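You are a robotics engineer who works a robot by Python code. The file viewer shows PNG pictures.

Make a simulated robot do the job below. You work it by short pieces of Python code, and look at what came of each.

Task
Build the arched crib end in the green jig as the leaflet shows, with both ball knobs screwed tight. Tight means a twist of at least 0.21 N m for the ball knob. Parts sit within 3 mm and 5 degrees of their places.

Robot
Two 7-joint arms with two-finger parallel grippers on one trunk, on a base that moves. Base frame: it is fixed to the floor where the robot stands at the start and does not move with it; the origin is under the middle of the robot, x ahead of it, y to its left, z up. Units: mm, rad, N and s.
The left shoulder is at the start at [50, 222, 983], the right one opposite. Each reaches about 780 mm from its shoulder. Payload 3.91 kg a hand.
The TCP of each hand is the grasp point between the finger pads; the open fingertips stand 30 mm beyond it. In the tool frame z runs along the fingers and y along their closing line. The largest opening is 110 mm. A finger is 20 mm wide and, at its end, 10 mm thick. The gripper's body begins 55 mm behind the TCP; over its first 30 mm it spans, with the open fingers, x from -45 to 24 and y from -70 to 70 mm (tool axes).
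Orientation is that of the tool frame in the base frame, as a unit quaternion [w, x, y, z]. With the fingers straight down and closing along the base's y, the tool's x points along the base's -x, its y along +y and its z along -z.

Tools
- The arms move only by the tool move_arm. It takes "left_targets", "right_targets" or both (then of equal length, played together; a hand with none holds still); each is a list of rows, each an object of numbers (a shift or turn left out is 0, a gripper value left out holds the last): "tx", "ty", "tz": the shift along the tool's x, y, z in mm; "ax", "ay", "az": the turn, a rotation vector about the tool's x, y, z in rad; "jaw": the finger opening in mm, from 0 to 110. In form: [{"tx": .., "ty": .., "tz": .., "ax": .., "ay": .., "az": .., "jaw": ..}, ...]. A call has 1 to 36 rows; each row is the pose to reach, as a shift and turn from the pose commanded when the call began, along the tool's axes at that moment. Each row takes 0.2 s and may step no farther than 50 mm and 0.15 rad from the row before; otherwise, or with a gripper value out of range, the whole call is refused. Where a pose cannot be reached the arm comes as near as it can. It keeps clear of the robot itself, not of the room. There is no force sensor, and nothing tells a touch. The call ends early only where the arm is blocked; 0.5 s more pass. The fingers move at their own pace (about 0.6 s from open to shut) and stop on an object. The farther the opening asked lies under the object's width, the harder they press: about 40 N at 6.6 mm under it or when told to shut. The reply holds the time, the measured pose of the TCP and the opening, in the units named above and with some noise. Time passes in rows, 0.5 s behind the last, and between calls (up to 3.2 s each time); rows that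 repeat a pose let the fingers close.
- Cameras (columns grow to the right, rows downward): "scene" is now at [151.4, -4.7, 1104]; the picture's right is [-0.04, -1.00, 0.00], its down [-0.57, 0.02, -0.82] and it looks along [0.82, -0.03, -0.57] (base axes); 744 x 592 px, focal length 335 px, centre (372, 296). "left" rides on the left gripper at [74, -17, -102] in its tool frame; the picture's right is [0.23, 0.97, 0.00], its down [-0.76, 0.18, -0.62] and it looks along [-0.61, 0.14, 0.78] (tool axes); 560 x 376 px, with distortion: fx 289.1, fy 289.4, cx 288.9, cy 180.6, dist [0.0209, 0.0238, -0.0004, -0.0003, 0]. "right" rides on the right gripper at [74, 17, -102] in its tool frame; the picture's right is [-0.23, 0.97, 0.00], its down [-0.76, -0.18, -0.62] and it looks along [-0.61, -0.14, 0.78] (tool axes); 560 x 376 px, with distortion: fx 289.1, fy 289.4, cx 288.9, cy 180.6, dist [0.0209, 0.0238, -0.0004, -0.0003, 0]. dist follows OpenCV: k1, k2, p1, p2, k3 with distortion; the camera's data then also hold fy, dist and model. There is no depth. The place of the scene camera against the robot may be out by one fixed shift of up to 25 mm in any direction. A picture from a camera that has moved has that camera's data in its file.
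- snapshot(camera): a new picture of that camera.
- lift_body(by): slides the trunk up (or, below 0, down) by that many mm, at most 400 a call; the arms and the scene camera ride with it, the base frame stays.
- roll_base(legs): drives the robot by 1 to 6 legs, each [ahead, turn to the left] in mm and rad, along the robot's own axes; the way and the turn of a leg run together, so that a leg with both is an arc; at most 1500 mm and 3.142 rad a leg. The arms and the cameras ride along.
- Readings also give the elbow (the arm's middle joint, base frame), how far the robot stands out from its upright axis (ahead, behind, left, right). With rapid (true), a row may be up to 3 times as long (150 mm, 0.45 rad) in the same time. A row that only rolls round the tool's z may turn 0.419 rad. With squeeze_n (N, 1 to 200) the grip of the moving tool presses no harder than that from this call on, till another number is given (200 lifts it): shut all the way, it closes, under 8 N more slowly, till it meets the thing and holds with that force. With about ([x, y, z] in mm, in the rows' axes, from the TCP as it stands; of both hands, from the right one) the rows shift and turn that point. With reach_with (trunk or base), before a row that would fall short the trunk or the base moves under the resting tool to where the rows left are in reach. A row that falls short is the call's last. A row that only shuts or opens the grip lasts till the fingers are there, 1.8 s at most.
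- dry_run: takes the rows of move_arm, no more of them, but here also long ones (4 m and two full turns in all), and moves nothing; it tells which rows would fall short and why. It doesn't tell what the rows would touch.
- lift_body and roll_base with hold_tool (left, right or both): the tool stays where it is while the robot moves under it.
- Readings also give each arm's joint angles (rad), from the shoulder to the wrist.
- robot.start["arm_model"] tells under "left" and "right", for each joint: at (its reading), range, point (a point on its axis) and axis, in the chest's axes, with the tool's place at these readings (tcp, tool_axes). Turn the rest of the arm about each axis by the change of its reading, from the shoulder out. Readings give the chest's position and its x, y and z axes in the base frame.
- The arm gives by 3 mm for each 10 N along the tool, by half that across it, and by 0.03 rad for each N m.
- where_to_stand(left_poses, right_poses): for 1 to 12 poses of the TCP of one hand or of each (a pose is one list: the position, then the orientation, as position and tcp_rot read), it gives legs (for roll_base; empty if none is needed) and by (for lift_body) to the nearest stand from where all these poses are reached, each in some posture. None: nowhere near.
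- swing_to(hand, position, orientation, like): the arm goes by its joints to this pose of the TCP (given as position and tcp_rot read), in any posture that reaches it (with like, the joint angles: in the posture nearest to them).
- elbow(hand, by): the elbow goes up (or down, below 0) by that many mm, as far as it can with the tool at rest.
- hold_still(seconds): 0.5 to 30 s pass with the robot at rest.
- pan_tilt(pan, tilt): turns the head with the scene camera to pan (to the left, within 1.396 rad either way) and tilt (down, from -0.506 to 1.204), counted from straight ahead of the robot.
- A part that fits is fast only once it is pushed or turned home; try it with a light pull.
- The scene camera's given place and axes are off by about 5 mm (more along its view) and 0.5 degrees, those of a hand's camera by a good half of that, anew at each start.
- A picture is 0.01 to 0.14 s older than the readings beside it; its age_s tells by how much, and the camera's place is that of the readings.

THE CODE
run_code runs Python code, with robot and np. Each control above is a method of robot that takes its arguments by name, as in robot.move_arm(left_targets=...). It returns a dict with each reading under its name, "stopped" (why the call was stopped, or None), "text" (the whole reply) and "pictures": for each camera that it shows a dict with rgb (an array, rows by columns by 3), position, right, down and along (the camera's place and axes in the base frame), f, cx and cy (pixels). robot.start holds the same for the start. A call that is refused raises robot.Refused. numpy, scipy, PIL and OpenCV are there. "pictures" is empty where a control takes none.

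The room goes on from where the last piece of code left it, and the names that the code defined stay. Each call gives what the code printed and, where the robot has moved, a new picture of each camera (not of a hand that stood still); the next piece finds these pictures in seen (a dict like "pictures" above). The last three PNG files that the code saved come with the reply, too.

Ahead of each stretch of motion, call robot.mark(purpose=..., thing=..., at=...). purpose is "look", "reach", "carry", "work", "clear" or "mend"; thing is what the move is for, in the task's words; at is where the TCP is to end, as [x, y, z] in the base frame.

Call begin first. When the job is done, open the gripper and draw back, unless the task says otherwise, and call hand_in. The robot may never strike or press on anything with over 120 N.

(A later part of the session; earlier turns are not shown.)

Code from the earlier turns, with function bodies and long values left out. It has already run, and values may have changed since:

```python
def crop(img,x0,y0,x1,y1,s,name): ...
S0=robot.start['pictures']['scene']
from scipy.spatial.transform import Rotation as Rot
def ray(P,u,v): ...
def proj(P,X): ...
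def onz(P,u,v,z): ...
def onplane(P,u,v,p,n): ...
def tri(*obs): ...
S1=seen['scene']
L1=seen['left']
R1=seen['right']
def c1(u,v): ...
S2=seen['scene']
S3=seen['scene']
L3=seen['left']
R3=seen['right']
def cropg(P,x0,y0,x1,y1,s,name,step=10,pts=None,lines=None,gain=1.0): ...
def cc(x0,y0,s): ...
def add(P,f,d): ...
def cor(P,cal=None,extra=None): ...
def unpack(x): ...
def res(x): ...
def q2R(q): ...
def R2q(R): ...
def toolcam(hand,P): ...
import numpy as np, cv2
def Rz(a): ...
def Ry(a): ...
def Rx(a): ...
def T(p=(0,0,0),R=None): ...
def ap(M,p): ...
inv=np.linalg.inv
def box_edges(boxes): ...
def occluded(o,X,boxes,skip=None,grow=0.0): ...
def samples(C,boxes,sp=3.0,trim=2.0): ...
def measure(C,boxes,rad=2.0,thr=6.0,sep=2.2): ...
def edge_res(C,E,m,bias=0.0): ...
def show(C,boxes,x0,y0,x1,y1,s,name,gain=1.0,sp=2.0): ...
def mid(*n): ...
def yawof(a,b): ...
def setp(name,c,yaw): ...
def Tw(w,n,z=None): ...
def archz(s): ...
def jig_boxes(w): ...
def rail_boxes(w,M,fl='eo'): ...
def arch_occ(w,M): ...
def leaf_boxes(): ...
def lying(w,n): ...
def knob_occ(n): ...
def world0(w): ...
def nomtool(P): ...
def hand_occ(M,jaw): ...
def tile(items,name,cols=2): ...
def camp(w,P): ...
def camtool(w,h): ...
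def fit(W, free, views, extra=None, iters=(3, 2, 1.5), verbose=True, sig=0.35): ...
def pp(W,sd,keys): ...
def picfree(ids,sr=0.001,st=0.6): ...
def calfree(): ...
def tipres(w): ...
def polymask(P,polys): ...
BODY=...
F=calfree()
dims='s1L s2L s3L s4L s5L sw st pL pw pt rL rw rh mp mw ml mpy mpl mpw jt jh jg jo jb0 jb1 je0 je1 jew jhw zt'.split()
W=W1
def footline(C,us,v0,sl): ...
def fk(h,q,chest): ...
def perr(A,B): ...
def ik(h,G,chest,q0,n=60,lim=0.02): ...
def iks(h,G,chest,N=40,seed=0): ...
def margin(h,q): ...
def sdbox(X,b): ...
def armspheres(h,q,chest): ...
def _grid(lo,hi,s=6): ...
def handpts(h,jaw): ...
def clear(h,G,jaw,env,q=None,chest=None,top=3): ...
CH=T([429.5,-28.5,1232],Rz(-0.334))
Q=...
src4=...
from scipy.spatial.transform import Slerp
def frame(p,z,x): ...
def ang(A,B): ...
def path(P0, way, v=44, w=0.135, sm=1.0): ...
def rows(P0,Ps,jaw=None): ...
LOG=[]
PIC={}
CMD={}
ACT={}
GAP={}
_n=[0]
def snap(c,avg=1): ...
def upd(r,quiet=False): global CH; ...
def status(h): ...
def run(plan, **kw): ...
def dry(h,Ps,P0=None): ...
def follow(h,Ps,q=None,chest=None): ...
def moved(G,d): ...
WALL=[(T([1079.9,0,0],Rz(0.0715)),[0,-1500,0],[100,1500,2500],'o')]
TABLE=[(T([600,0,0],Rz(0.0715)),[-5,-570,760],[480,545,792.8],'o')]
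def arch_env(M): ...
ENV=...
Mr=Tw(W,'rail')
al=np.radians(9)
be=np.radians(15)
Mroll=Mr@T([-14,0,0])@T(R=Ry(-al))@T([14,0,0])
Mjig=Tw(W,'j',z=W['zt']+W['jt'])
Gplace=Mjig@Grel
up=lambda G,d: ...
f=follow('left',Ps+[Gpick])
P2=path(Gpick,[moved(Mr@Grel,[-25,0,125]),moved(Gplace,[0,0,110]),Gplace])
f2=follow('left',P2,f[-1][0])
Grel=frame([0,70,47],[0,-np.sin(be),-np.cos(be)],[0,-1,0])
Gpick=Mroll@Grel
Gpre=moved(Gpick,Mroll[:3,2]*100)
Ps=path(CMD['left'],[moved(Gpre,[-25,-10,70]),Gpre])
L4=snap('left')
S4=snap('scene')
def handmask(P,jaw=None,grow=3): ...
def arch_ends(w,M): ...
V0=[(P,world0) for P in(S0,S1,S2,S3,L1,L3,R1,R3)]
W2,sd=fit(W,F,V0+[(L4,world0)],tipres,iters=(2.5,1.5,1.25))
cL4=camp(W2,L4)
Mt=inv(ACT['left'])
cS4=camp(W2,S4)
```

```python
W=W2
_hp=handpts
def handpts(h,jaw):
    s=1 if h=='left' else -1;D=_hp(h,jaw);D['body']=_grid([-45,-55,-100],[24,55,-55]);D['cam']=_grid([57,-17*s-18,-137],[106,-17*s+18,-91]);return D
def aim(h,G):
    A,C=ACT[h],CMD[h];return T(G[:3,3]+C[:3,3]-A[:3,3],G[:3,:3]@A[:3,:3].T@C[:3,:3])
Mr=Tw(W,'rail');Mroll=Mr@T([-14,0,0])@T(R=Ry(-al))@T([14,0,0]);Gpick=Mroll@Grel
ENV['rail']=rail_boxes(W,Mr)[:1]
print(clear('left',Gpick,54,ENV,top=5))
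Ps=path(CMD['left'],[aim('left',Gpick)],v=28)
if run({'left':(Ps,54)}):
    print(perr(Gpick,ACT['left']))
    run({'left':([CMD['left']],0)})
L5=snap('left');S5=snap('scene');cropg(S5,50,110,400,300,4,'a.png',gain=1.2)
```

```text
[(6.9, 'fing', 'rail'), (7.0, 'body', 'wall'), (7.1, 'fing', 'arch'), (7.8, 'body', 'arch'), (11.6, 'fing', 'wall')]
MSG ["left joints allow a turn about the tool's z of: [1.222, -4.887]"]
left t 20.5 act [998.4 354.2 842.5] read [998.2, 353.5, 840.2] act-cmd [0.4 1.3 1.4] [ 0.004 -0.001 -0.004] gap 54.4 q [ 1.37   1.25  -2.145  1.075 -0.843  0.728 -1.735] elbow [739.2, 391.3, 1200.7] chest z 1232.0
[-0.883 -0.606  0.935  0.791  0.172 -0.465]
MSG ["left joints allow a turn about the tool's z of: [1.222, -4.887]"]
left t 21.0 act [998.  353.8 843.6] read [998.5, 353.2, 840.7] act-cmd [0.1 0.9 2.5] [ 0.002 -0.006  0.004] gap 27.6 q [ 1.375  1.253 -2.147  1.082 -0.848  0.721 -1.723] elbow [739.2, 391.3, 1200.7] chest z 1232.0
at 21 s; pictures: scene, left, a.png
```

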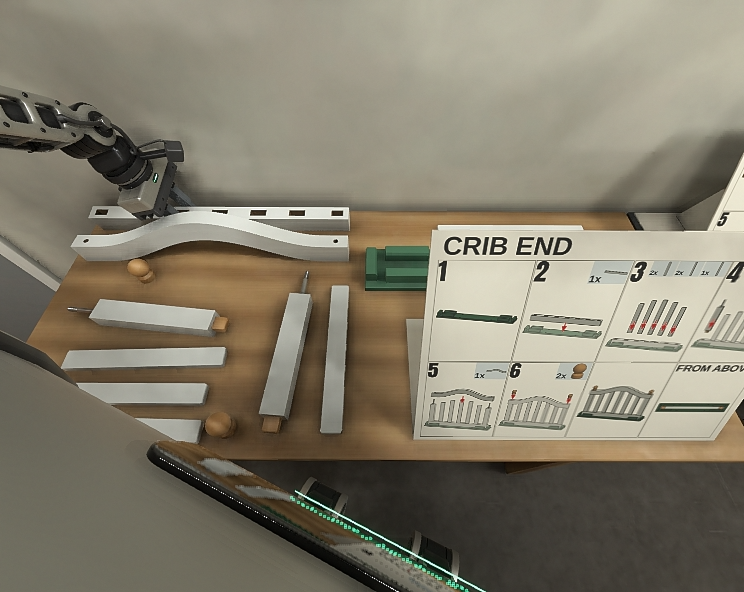

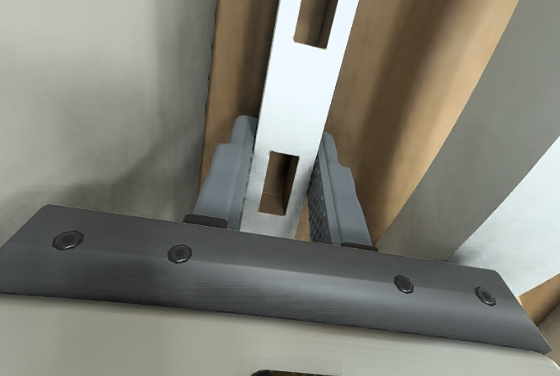

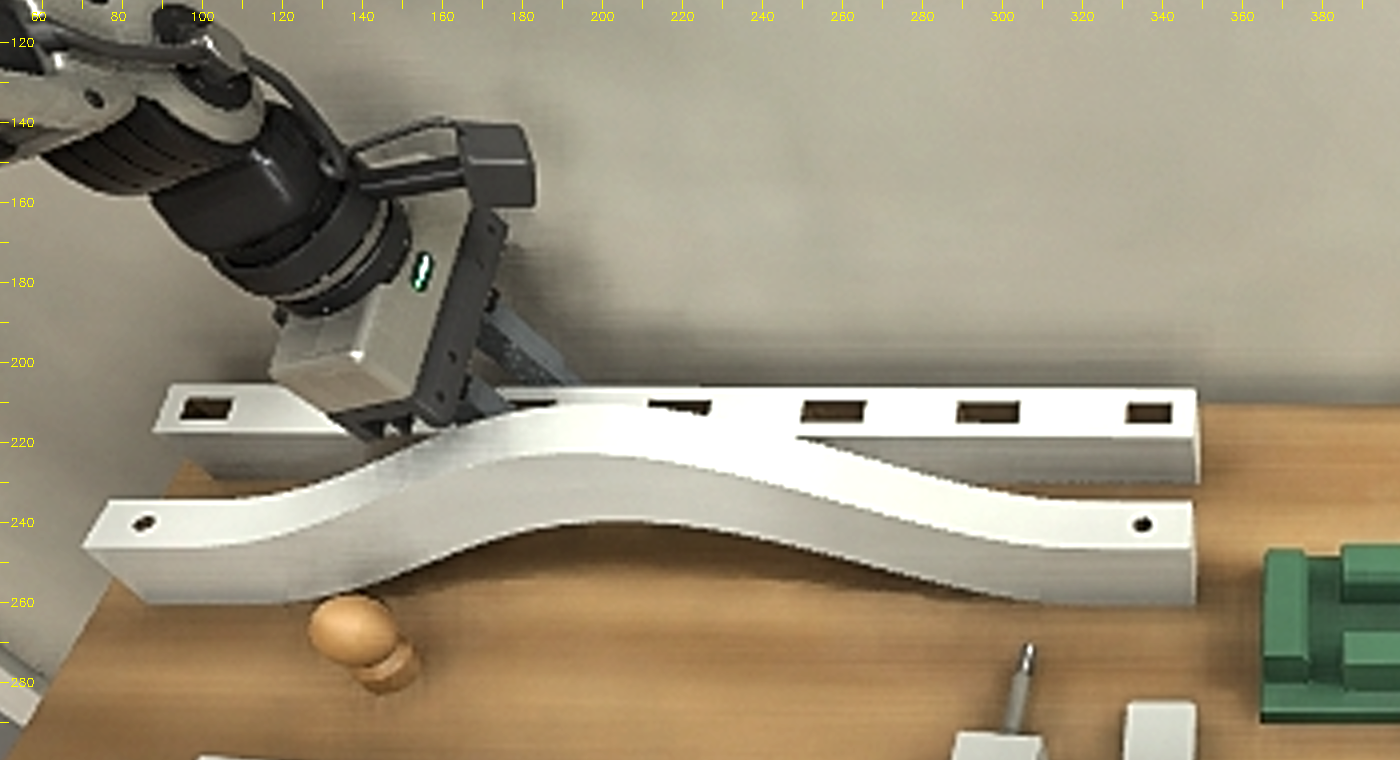

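```python
Gplace=Tw(W,'j',z=W['zt']+W['jt'])@Grel
robot.mark(purpose="carry",thing="bottom rail",at=Gplace[:3,3].round().tolist())
G1=moved(CMD['left'],Mroll[:3,2]*70);G2=moved(Mr@Grel,[-32,-40,135])
run({'left':(path(CMD['left'],[(G1,25),(G2,35)]),0)})
L6=snap('left');S6=snap('scene');handmask(L6);cropg(S6,0,60,450,300,3.5,'a.png',gain=1.2)
```

```text
MSG ["left joints allow a turn about the tool's z of: [1.571, -4.189]"]
left t 22.8 act [976.1 317.9 977.1] read [974.3, 317.6, 974.4] act-cmd [1.4 2.5 2.1] [ 0.002 -0.005  0.004] gap 27.6 q [ 1.759  1.445 -2.033  1.407 -1.241  1.218 -1.299] elbow [699.0, 422.5, 1232.2] chest z 1232.0
at 23 s; pictures: scene, left, a.png
```

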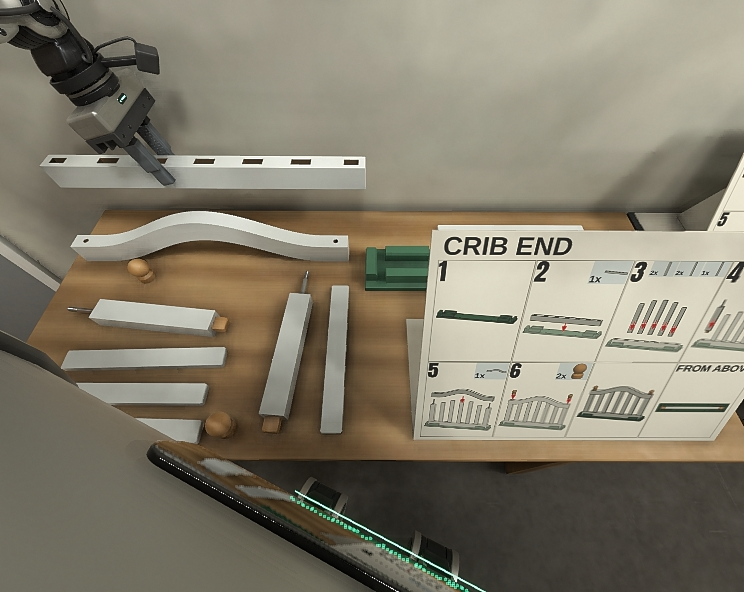

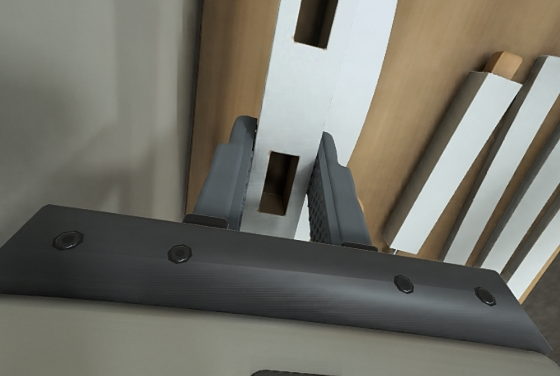

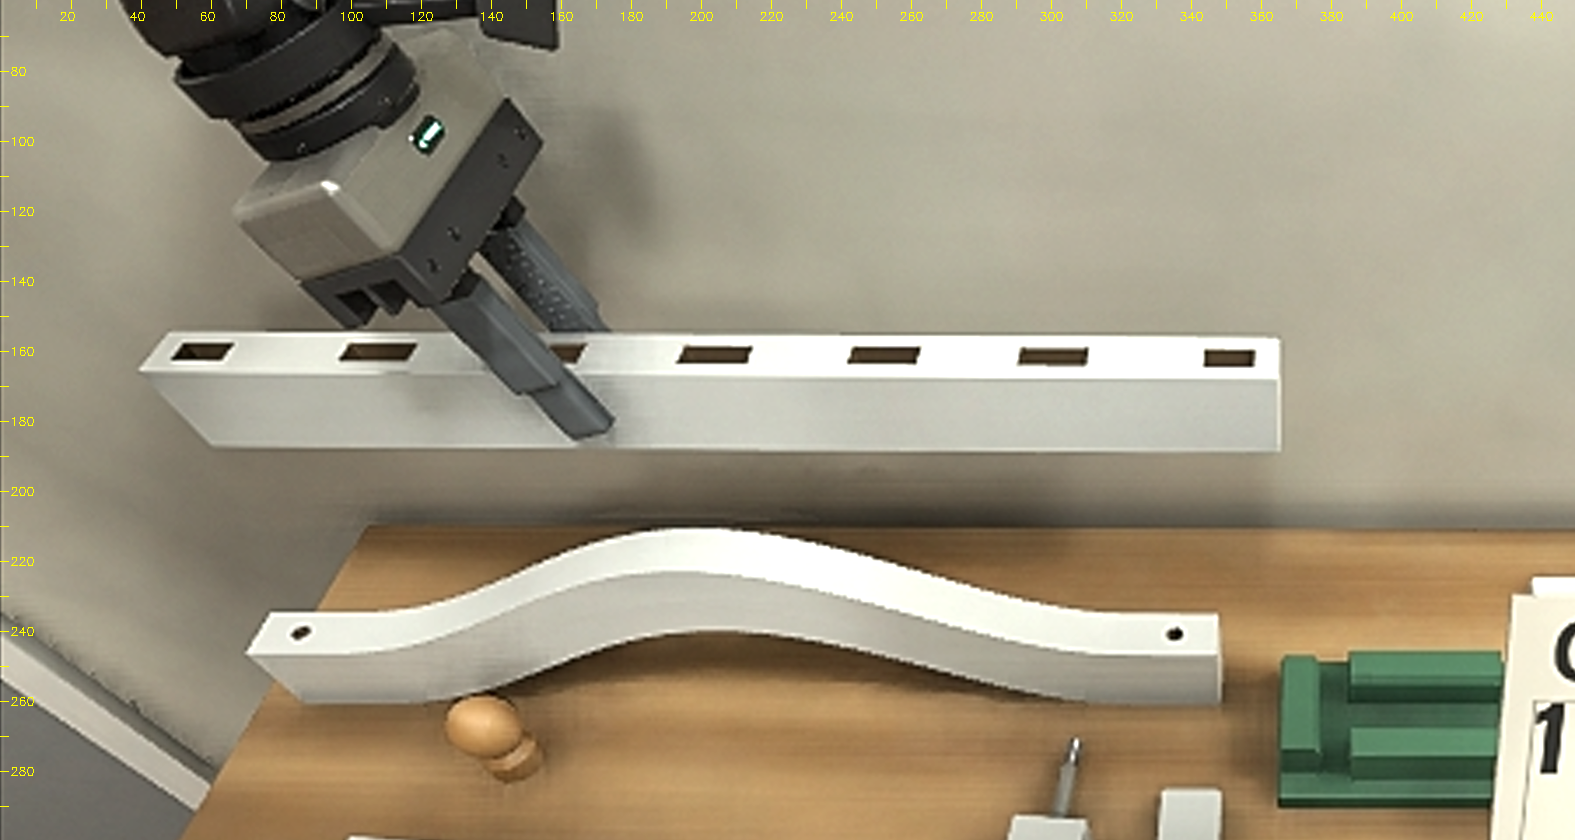

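```python
def dT(w,k): return T([w.get(k+c,0.) for c in('x','y','z')],Rot.from_rotvec([w.get(k+c,0.) for c in('rx','ry','rz')]).as_matrix())
def free6(k,st=3,sr=0.03):
    st=np.broadcast_to(st,3);sr=np.broadcast_to(sr,3)
    F={k+c:(0,s) for c,s in zip(('x','y','z'),st)};F.update({k+c:(0,s) for c,s in zip(('rx','ry','rz'),sr)});return F
def handocc(P,hs=('left','right')):
    B=[]
    for h in hs:
        if h==P['cam']: continue
        M=P['ACT'][h];s=1 if h=='left' else -1
        B+=hand_occ(M,P['GAP'][h])+[(M,[-45,-56,-102],[25,56,-55],'o'),(M,[-40,-40,-200],[40,40,-100],'o'),(M,[30,-17*s-18,-140],[106,-17*s+18,-90],'o')]
        _,p,_=fk(h,P['Q'][h],P['CH'])
        for a,b in((p[1],p[3]),(p[3],p[5])):
            z=b-a;L=np.linalg.norm(z);B.append((frame(a,z,np.cross(z,[.3,.2,1])),[-45,-45,-30],[45,45,L+40],'o'))
    return B
def rest(w,names): 
    B=leaf_boxes()
    for n in names:
        B+= jig_boxes(w) if n=='jig' else arch_occ(w,Tw(w,'arch')) if n=='arch' else knob_occ(n) if n[0]=='k' else lying(w,n)
    return B
LEFT=['jig','arch','k1','k2','s1','s2','s3','s4','s5','p1','p2']
S6['mask']=S3['mask']
def mk(P,obj,names=None):
    occ=handocc(P);names=list(LEFT if names is None else names)
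    return (P,lambda w:obj(w,P)+rest(w,names)+occ)
obj=lambda w,P:rail_boxes(w,P['ACT']['left']@inv(Grel)@dT(w,'h'))
Fh=free6('h');Fh.update(picfree([L6['id'],S6['id']],0.0007,0.5))
Wh,sd=fit(W,Fh,[mk(L6,obj),mk(S6,obj)],iters=(3,2,1.25));pp(Wh,sd,list(Fh))
Hrail=inv(Grel)@dT(Wh,'h')
print(ACT['left']@Hrail)
show(camp(Wh,S6),mk(S6,obj)[1](Wh),20,130,450,300,3.5,'a.png');show(camp(Wh,L6),mk(L6,obj)[1](Wh),180,0,560,280,3,'b.png')
for e in LOG: print(np.array(e['r']['left_position'])-e['left']['tool'][:3,3],perr(e['left']['tool'],T(e['r']['left_position'],q2R(e['r']['left_tcp_rot'])))[3:]/300,np.array(e['r']['right_position'])-e['right']['tool'][:3,3])
```

```text
Ln15 524 mad 0.13; Sn16 1062 mad 0.16; 
hx=0.5(0.2)  hy=0.8(0.2)  hz=-0.7(0.2)  hrx=-0.0027(0.0008)  hry=-0.0249(0.0045)  hrz=-0.0034(0.0008)  Ln15_0=0.0017(0.0005)  Ln15_1=-0.0009(0.0005)  Ln15_2=0.0007(0.0005)  Ln15_3=-0.3(0.2)  Ln15_4=-0.7(0.2)  Ln15_5=-0.7(0.2)  b_Ln15=0.1(0.0)  Sn16_0=0.0003(0.0005)  Sn16_1=0.0002(0.0005)  Sn16_2=0.0003(0.0002)  Sn16_3=0.1(0.3)  Sn16_4=-0.0(0.3)  Sn16_5=-0.1(0.3)  b_Sn16=0.1(0.0)
[[  0.997  -0.068  -0.03  981.766]
 [  0.068   0.998  -0.001 248.964]
 [  0.03   -0.001   1.    929.222]
 [  0.      0.      0.      1.   ]]
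[-0.749 -0.284 -0.768] [ 0.     0.003 -0.   ] [-0.61   0.379  0.263]
[-0.184 -0.719 -2.322] [-0.    -0.005 -0.001] [-0.507  0.37   0.368]
[ 0.469 -0.626 -2.908] [0.001 0.001 0.001] [-0.574  0.38   0.284]
[-1.848 -0.275 -2.656] [-0.     0.002 -0.001] [-0.549  0.388  0.296]
at 23 s; pictures: a.png, b.png
```

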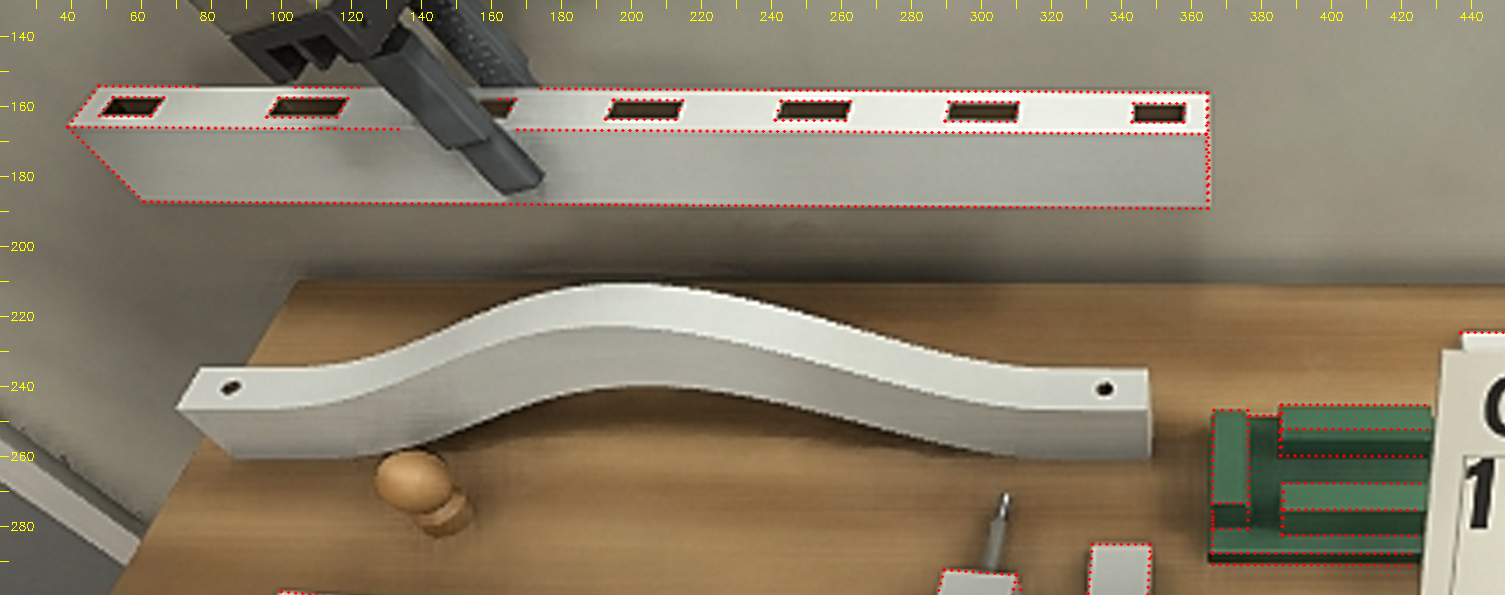

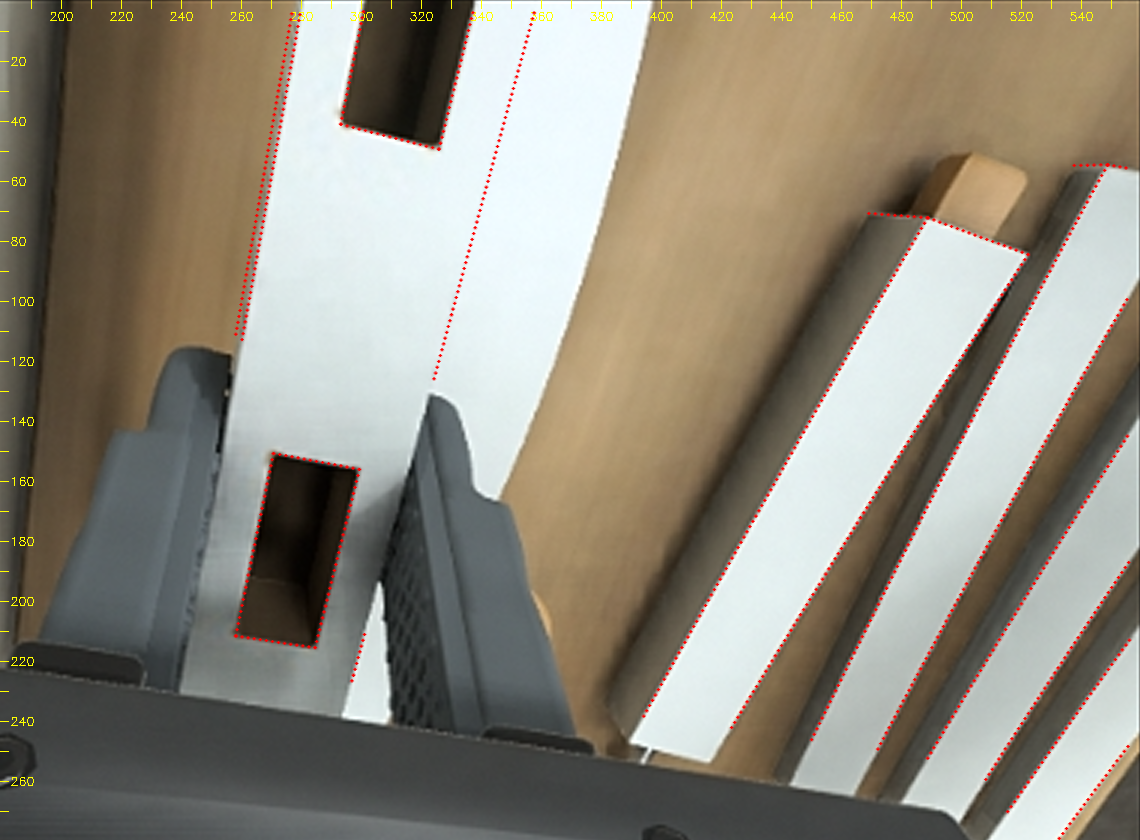

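```python
cL6=camp(Wh,L6);Mo=ACT['left']@Hrail
p=onplane(cL6,278,194,ap(Mo,[0,75+15.5,0]),Mo[:3,1]);print('mortise floor',ap(inv(Mo),p))
Wh['hry']*=0.4;Hrail=inv(Grel)@dT(Wh,'h')
Mjig=Tw(W,'j',z=W['zt']+W['jt']);Gplace=Mjig@inv(Hrail)
del ENV['rail']
out=[]
for q in iks('left',Gplace,CH,40):
    _,p,_=fk('left',q,CH)
    out.append((p[3].round().tolist(),clear('left',Gplace,30,{'leaf':ENV['leaf']},q,CH,1)))
for o in sorted(out,key=lambda o:o[0][2])[::4]: print(o)
Ps=path(CMD['left'],[aim('left',moved(Gplace,[0,40,122])),(aim('left',moved(Gplace,[0,0,42])),30)],v=42)
print(len(Ps),dry('left',Ps))
RP=_grid([-14,-250,0],[14,250,42],7)
print(min((round(min(sdbox(ap(P@Hrail,RP),b).min() for b in ENV[n]),1),n) for P in Ps for n in('arch','leaf','jig','wall')))
```

```text
mortise floor [-4.421 90.5   19.565]
([724.0, 40.0, 1024.0], [(10.0, 'arm', 'leaf')])
([696.0, 6.0, 1026.0], [(-13.3, 'arm', 'leaf')])
([746.0, 61.0, 1032.0], [(22.4, 'arm', 'leaf')])
([809.0, 93.0, 1101.0], [(54.5, 'arm', 'leaf')])
17 every row is in reach
(np.float64(16.8), 'jig')
at 23 s; pictures: scene
```

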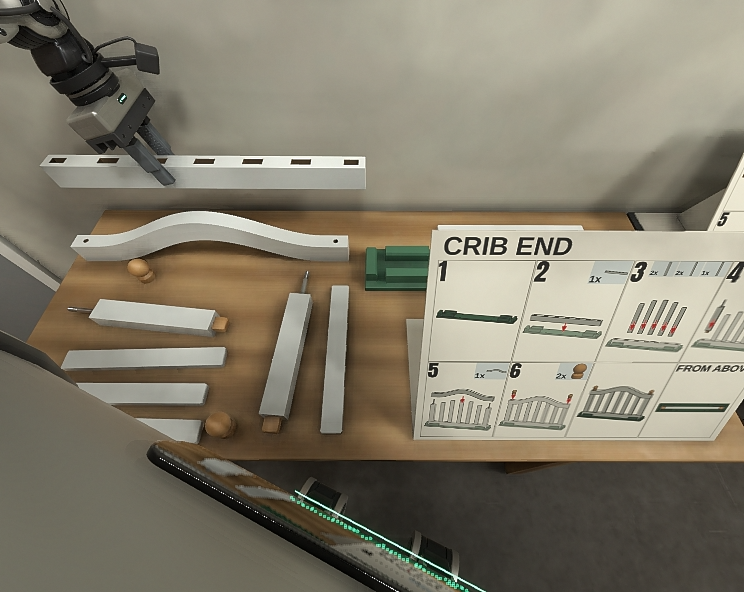

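```python
run({'left':(Ps,0)})
L7=snap('left');S7=snap('scene');R7=snap('right');handmask(L7);handmask(R7);S7['mask']=S3['mask']
print(clear('left',ACT['left'],28,ENV,Q['left'],CH))
Fh=free6('h',0.6,[0.003,0.01,0.003]);Fh.update(picfree([L7['id'],S7['id'],R7['id']],0.001,0.7))
obj=lambda w,P:rail_boxes(w,P['ACT']['left']@Hrail@dT(w,'h'))
V=[mk(P,obj) for P in(L7,S7,R7)]
Wh,sd=fit(W,Fh,V,iters=(3,2,1.25));pp(Wh,sd,list(Fh))
D=inv(Mjig)@ACT['left']@Hrail@dT(Wh,'h');print(D[:3,3],Rot.from_matrix(D[:3,:3]).as_rotvec())
show(camp(Wh,S7),V[1][1](Wh),340,180,480,310,8,'a.png');show(camp(Wh,R7),V[2][1](Wh),200,0,560,220,4,'b.png')
```

```text
MSG ["left joints allow a turn about the tool's z of: [2.618, -3.491]"]
left t 26.7 act [ 933.4 -211.5  893.9] read [933.1, -211.5, 891.2] act-cmd [ 1.2 -0.2  2.2] [ 0.002 -0.003 -0.003] gap 27.6 q [ 1.47   0.12  -1.976  1.058 -1.358  0.909 -0.281] elbow [831.0, 82.5, 1189.1] chest z 1226.3
[(57.6, 'fing', 'jig'), (69.2, 'fing', 'table'), (79.1, 'fing', 's5')]
Ln19 353 mad 0.19; Sn20 646 mad 0.17; Rn21 360 mad 0.12; 
hx=-0.4(0.2)  hy=0.7(0.2)  hz=-0.6(0.2)  hrx=0.0001(0.0014)  hry=-0.0031(0.0043)  hrz=0.0019(0.0008)  Ln19_0=0.0004(0.0009)  Ln19_1=-0.0000(0.0008)  Ln19_2=-0.0001(0.0007)  Ln19_3=-0.3(0.2)  Ln19_4=-0.2(0.3)  Ln19_5=-1.3(0.2)  b_Ln19=0.0(0.0)  Sn20_0=0.0001(0.0007)  Sn20_1=0.0006(0.0007)  Sn20_2=0.0002(0.0003)  Sn20_3=0.3(0.4)  Sn20_4=0.1(0.3)  Sn20_5=0.0(0.4)  b_Sn20=0.1(0.0)  Rn21_0=0.0005(0.0007)  Rn21_1=0.0006(0.0007)  Rn21_2=-0.0007(0.0007)  Rn21_3=-0.4(0.5)  Rn21_4=0.7(0.5)  Rn21_5=0.7(0.5)  b_Rn21=0.2(0.0)
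[-1.349 -2.075 41.56 ] [-0.    -0.    -0.004]
at 27 s; pictures: scene, left, a.png, b.png
```

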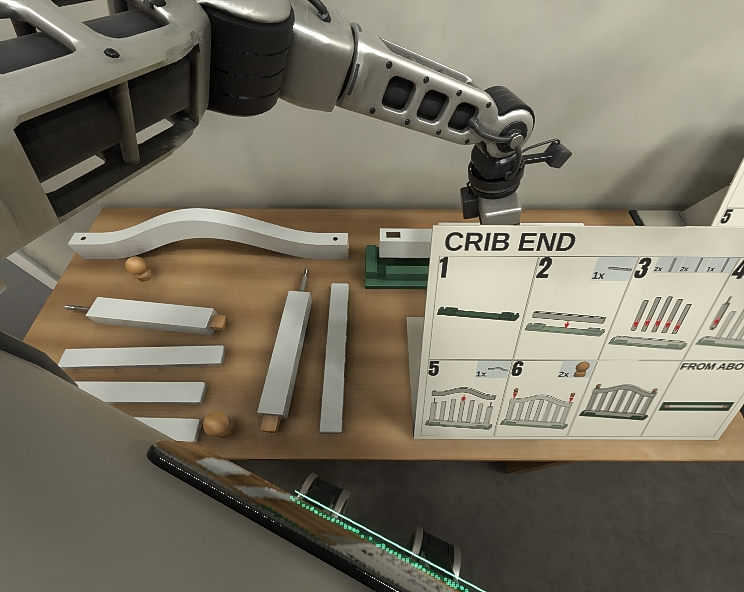

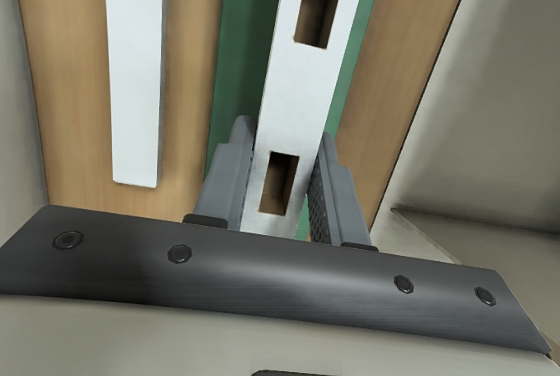

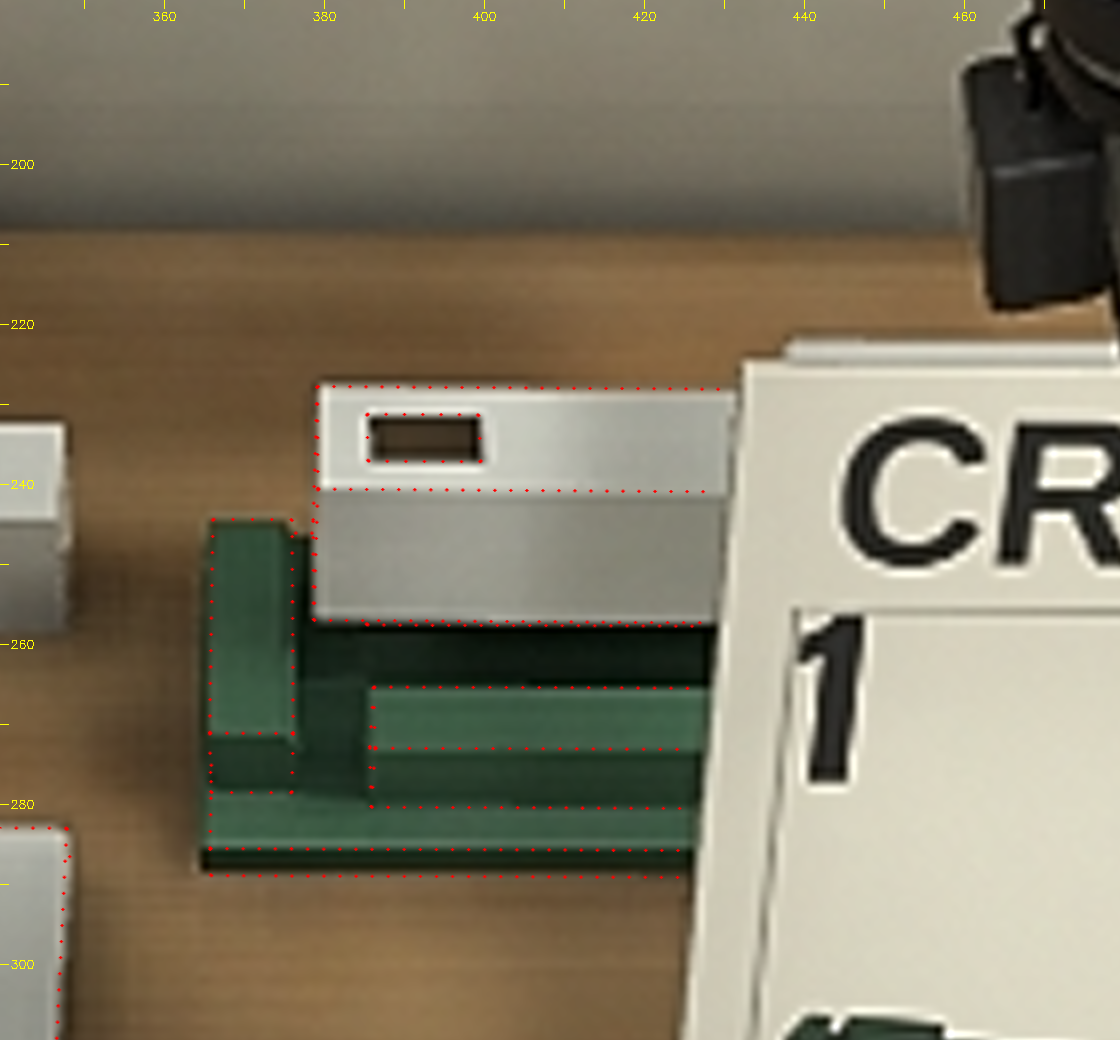

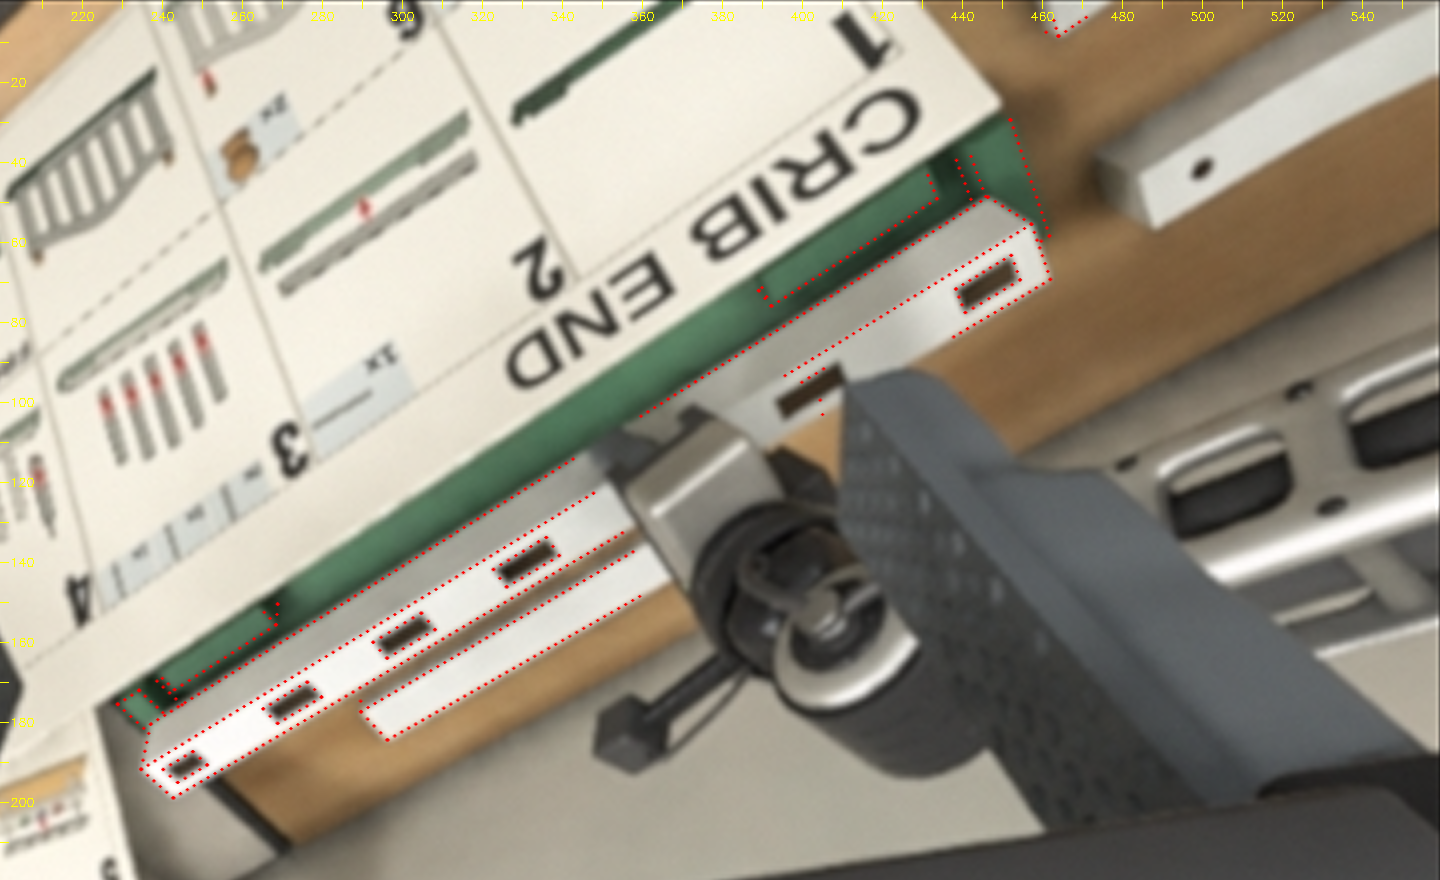

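```python
Hrail=Hrail@dT(Wh,'h');Gplace=Mjig@inv(Hrail)
Ps=path(CMD['left'],[(aim('left',moved(Gplace,[0,0,28])),9),(aim('left',moved(Gplace,[0,0,-1.5])),8)],sm=0.6)
run({'left':(Ps,0)})
L8=snap('left');S8=snap('scene');R8=snap('right');handmask(L8);handmask(R8);S8['mask']=S3['mask']
Fh=free6('h',0.6,[0.004,0.01,0.003]);Fh.update(picfree([L8['id'],S8['id'],R8['id']],0.001,0.7))
V=[mk(P,obj) for P in(L8,S8,R8)]
Wh,sd=fit(W,Fh,V,iters=(3,2,1.25));pp(Wh,sd,list(Fh)[:6])
D=inv(Mjig)@ACT['left']@Hrail@dT(Wh,'h');print(D[:3,3],Rot.from_matrix(D[:3,:3]).as_rotvec())
cropg(S8,340,200,480,310,8,'a.png',gain=1.4);cropg(R8,200,0,560,220,4,'b.png')
```

```text
MSG ["left joints allow a turn about the tool's z of: [2.618, -3.491]"]
left t 28.3 act [ 934.  -207.8  859.4] read [933.0, -208.0, 858.5] act-cmd [ 0.8  1.4 10.7] [-0.021 -0.009 -0.002] gap 27.6 q [ 1.393  0.106 -1.983  0.991 -1.377  0.848 -0.321] elbow [827.0, 81.3, 1164.2] chest z 1224.5
Ln24 337 mad 0.17; Sn25 637 mad 0.17; Rn26 294 mad 0.17; 
hx=0.7(0.2)  hy=-0.3(0.3)  hz=0.9(0.2)  hrx=-0.0083(0.0016)  hry=-0.0037(0.0051)  hrz=0.0011(0.0009)
[0.732 0.215 9.577] [-0.032 -0.009  0.001]
at 28 s; pictures: scene, left, a.png, b.png
```

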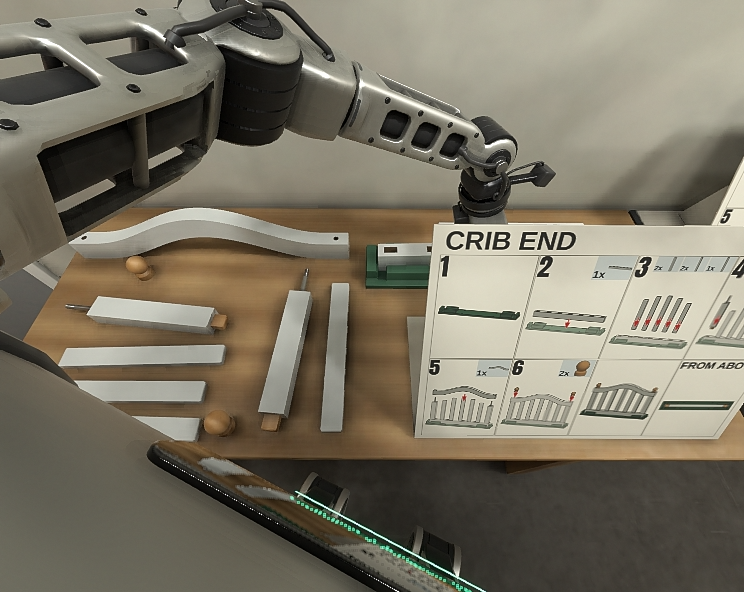

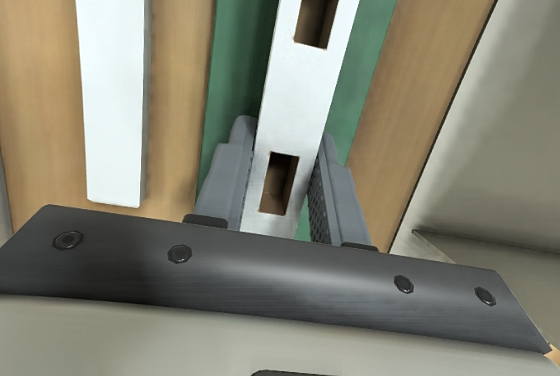

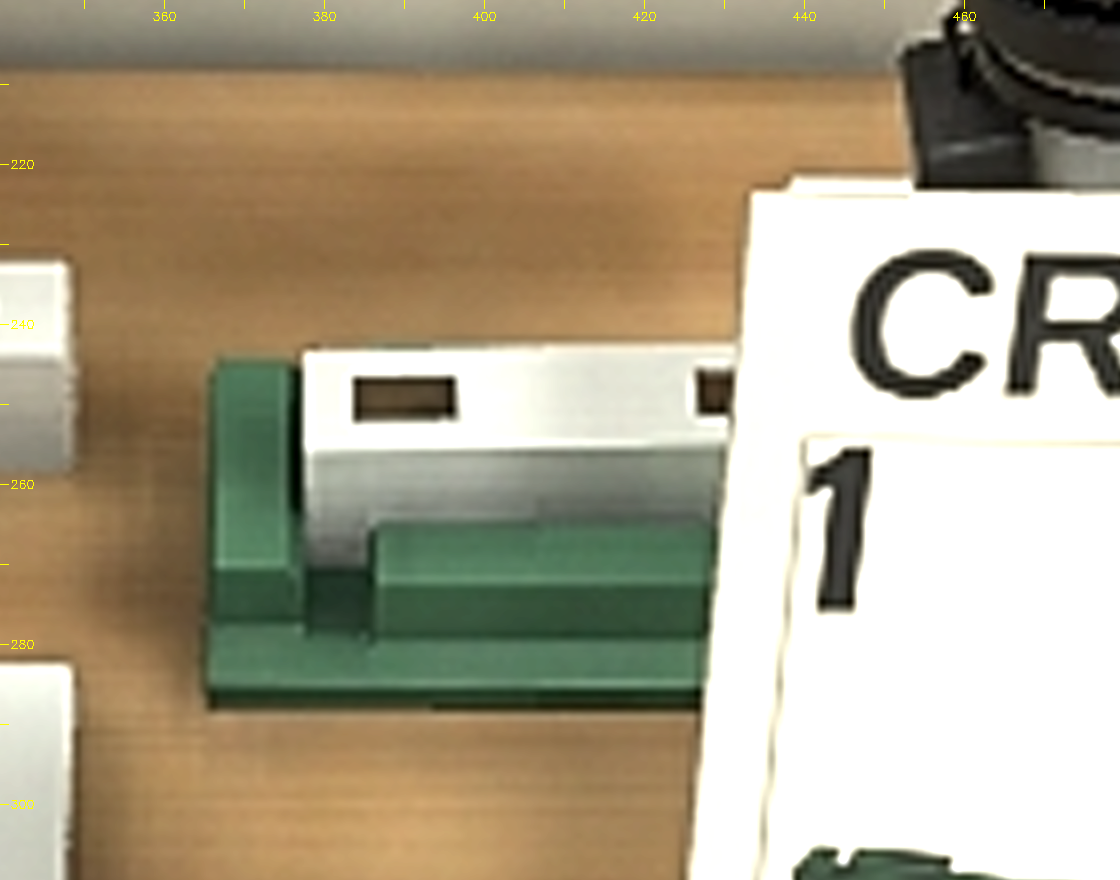

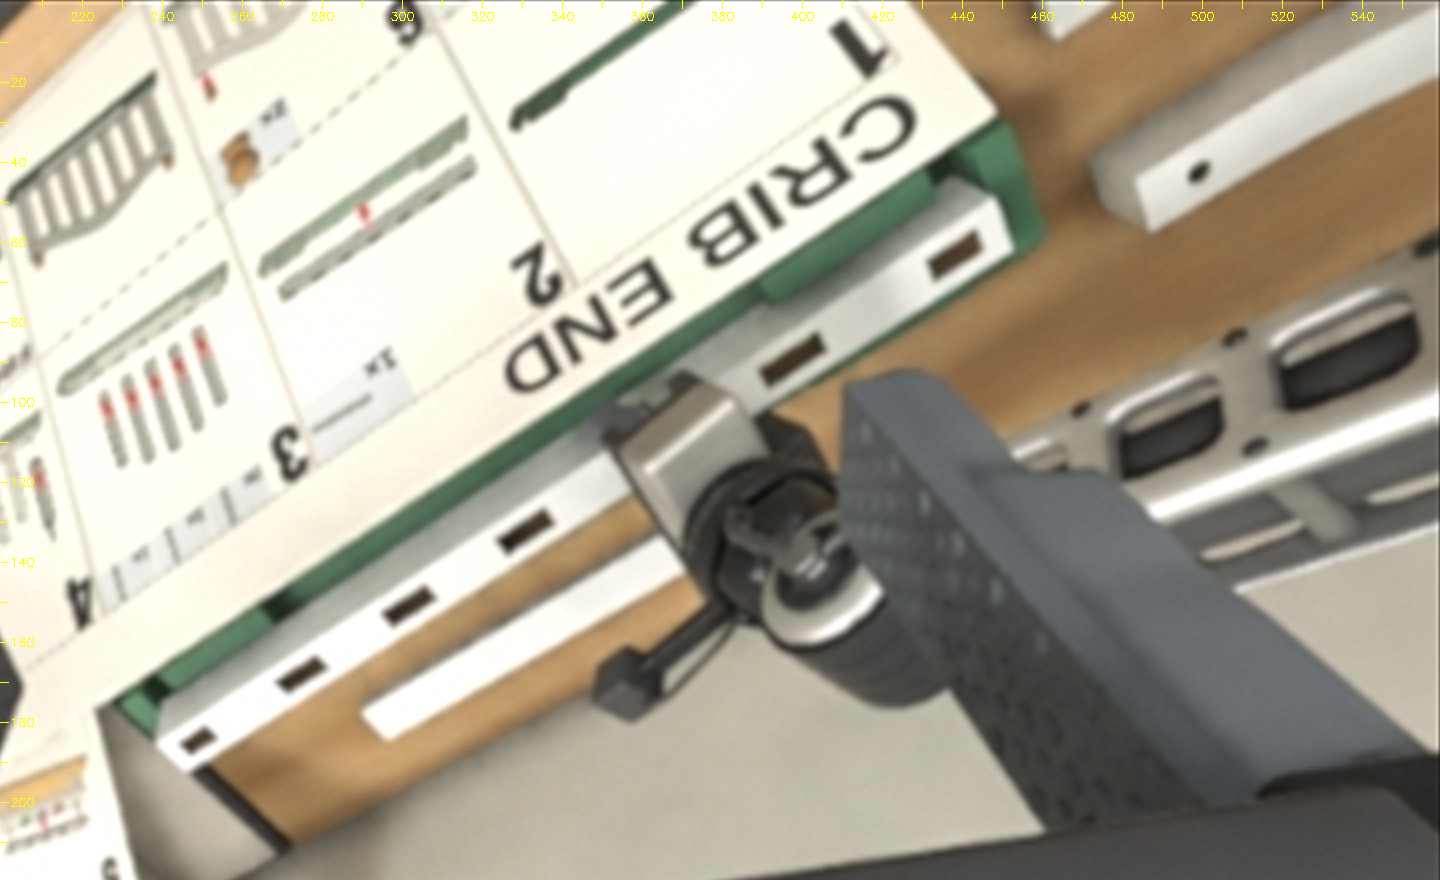

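```python
def turned(G,rv,about=None):
    R=Rot.from_rotvec(rv).as_matrix();c=G[:3,3] if about is None else np.array(about,float)
    return T(c+R@(G[:3,3]-c),R@G[:3,:3])
U=Mjig[:3,0];Vv=Mjig[:3,1];Z=np.array([0,0,1.])
def railcheck():
    global Wh,V,L8,S8,R8,Hrail
    L8=snap('left');S8=snap('scene');R8=snap('right');handmask(L8);handmask(R8);S8['mask']=S3['mask']
    Fh=free6('h',1.0,[0.01,0.01,0.003]);Fh.update(picfree([L8['id'],S8['id'],R8['id']],0.001,0.7))
    V=[mk(P,obj) for P in(L8,S8,R8)]
    Wh,sd=fit(W,Fh,V,iters=(4,3,2,1.25));pp(Wh,sd,list(Fh)[:6])
    D=inv(Mjig)@ACT['left']@Hrail@dT(Wh,'h');print(D[:3,3],Rot.from_matrix(D[:3,:3]).as_rotvec(),'ends',ap(D,[0,250,0]),ap(D,[0,-250,0]))
robot.mark(purpose="work",thing="bottom rail",at=Gplace[:3,3].round().tolist())
G=turned(moved(CMD['left'],1.5*Vv-1.2*U-2*Z),0.015*U-0.004*Z)
run({'left':(path(CMD['left'],[(G,1.5,0.01)],sm=0.3),0)})
railcheck()
```

```text
MSG ["left joints allow a turn about the tool's z of: [2.618, -3.491]"]
left t 29.0 act [ 934.6 -207.6  858.4] read [933.0, -208.1, 858.4] act-cmd [ 2.7  0.1 11.8] [-0.025 -0.011 -0.   ] gap 27.8 q [ 1.393  0.101 -1.983  0.983 -1.375  0.86  -0.323] elbow [827.8, 82.4, 1163.3] chest z 1224.2
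Ln29 336 mad 0.17; Sn30 640 mad 0.17; Rn31 295 mad 0.15; 
hx=0.3(0.2)  hy=-0.9(0.3)  hz=2.5(0.2)  hrx=-0.0207(0.0017)  hry=-0.0039(0.0051)  hrz=0.0025(0.0009)
[0.846 0.226 9.467] [-0.033 -0.01   0.001] ends [  0.651 250.088   1.159] [   1.041 -249.635   17.775]
at 29 s; pictures: scene
```

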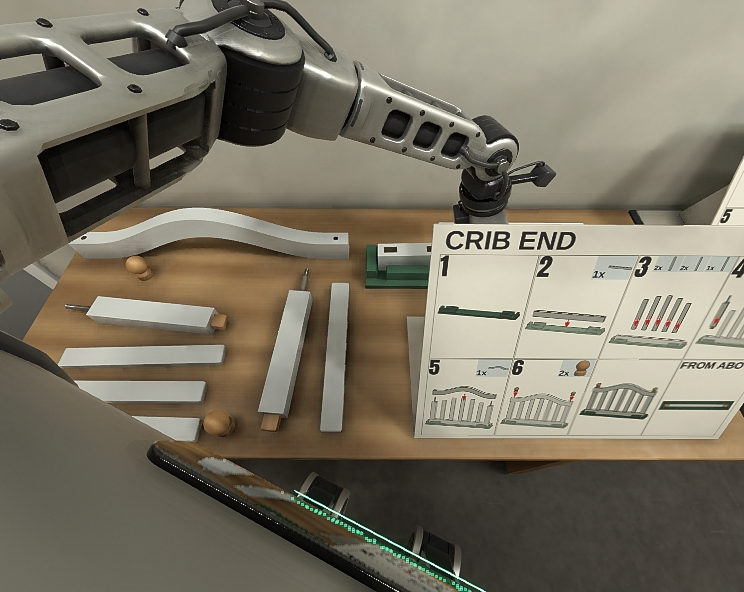

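```python
Mnow=ACT['left']@Hrail@dT(Wh,'h')
be2=np.radians(27);Grel2=frame([0,0,47],[0,-np.sin(be2),-np.cos(be2)],[0,-1,0])
Gm=moved(Mjig@Grel2,9*Z+0.5*U)
OFF={'left':np.array([1.2,0.3,2.2])}
def cmdfor(h,G): return moved(G,-OFF[h])
Ps=[CMD['left']]+path(CMD['left'],[cmdfor('left',Gm)],v=25,w=0.08)
print(dry('left',Ps));f=follow('left',Ps);print(f[-1],clear('left',Gm,44,ENV,f[-1][0],CH,4))
robot.mark(purpose="mend",thing="bottom rail",at=Gm[:3,3].round().tolist())
run({'left':(Ps,44)})
print(clear('left',ACT['left'],44,{'leaf':ENV['leaf']},Q['left'],CH))
def railfree(M0,st=3,sr=0.02):
    global Wh,V,L8,S8,R8
    L8=snap('left');S8=snap('scene');R8=snap('right');handmask(L8);handmask(R8);S8['mask']=S3['mask']
    Fh=free6('h',st,sr);Fh.update(picfree([L8['id'],S8['id'],R8['id']],0.001,0.7))
    V=[mk(P,lambda w,P:rail_boxes(w,M0@dT(w,'h'))) for P in(L8,S8,R8)]
    Wh,sd=fit(W,Fh,V,iters=(4,3,2,1.25));M=M0@dT(Wh,'h')
    D=inv(Mjig)@M;print(D[:3,3],Rot.from_matrix(D[:3,:3]).as_rotvec(),'ends',ap(D,[0,250,0]),ap(D,[0,-250,0]));return M
Mnow=railfree(Mnow)
show(camp(Wh,R8),V[2][1](Wh),200,0,560,220,4,'b.png')
```

```text
every row is in reach
(array([ 1.298, -0.037, -1.876,  0.76 , -1.331,  0.735, -0.461]), np.float64(0.0005045378444492599)) [(24.2, 'fing', 'jig'), (35.8, 'fing', 'table'), (43.8, 'arm', 'leaf'), (51.0, 'fing', 's5')]
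MSG ["left joints allow a turn about the tool's z of: [2.443, -3.665]"]
left t 30.9 act [ 940.2 -278.1  858.5] read [939.2, -279.1, 857.2] act-cmd [ 2.1 -0.1  0.8] [-0.001 -0.005 -0.003] gap 44.0 q [ 1.292 -0.038 -1.866  0.74  -1.33   0.742 -0.482] elbow [805.8, 41.9, 1135.2] chest z 1224.4
[(45.1, 'arm', 'leaf'), (79.0, 'fing', 'leaf'), (102.1, 'body', 'leaf')]
Ln34 353 mad 0.12; Sn35 595 mad 0.15; Rn36 290 mad 0.19; 
[ 1.007 -0.029  0.921] [-0.001 -0.027 -0.   ] ends [  1.07  249.97    0.582] [   0.944 -250.029    1.26 ]
at 31 s; pictures: scene, left, b.png
```

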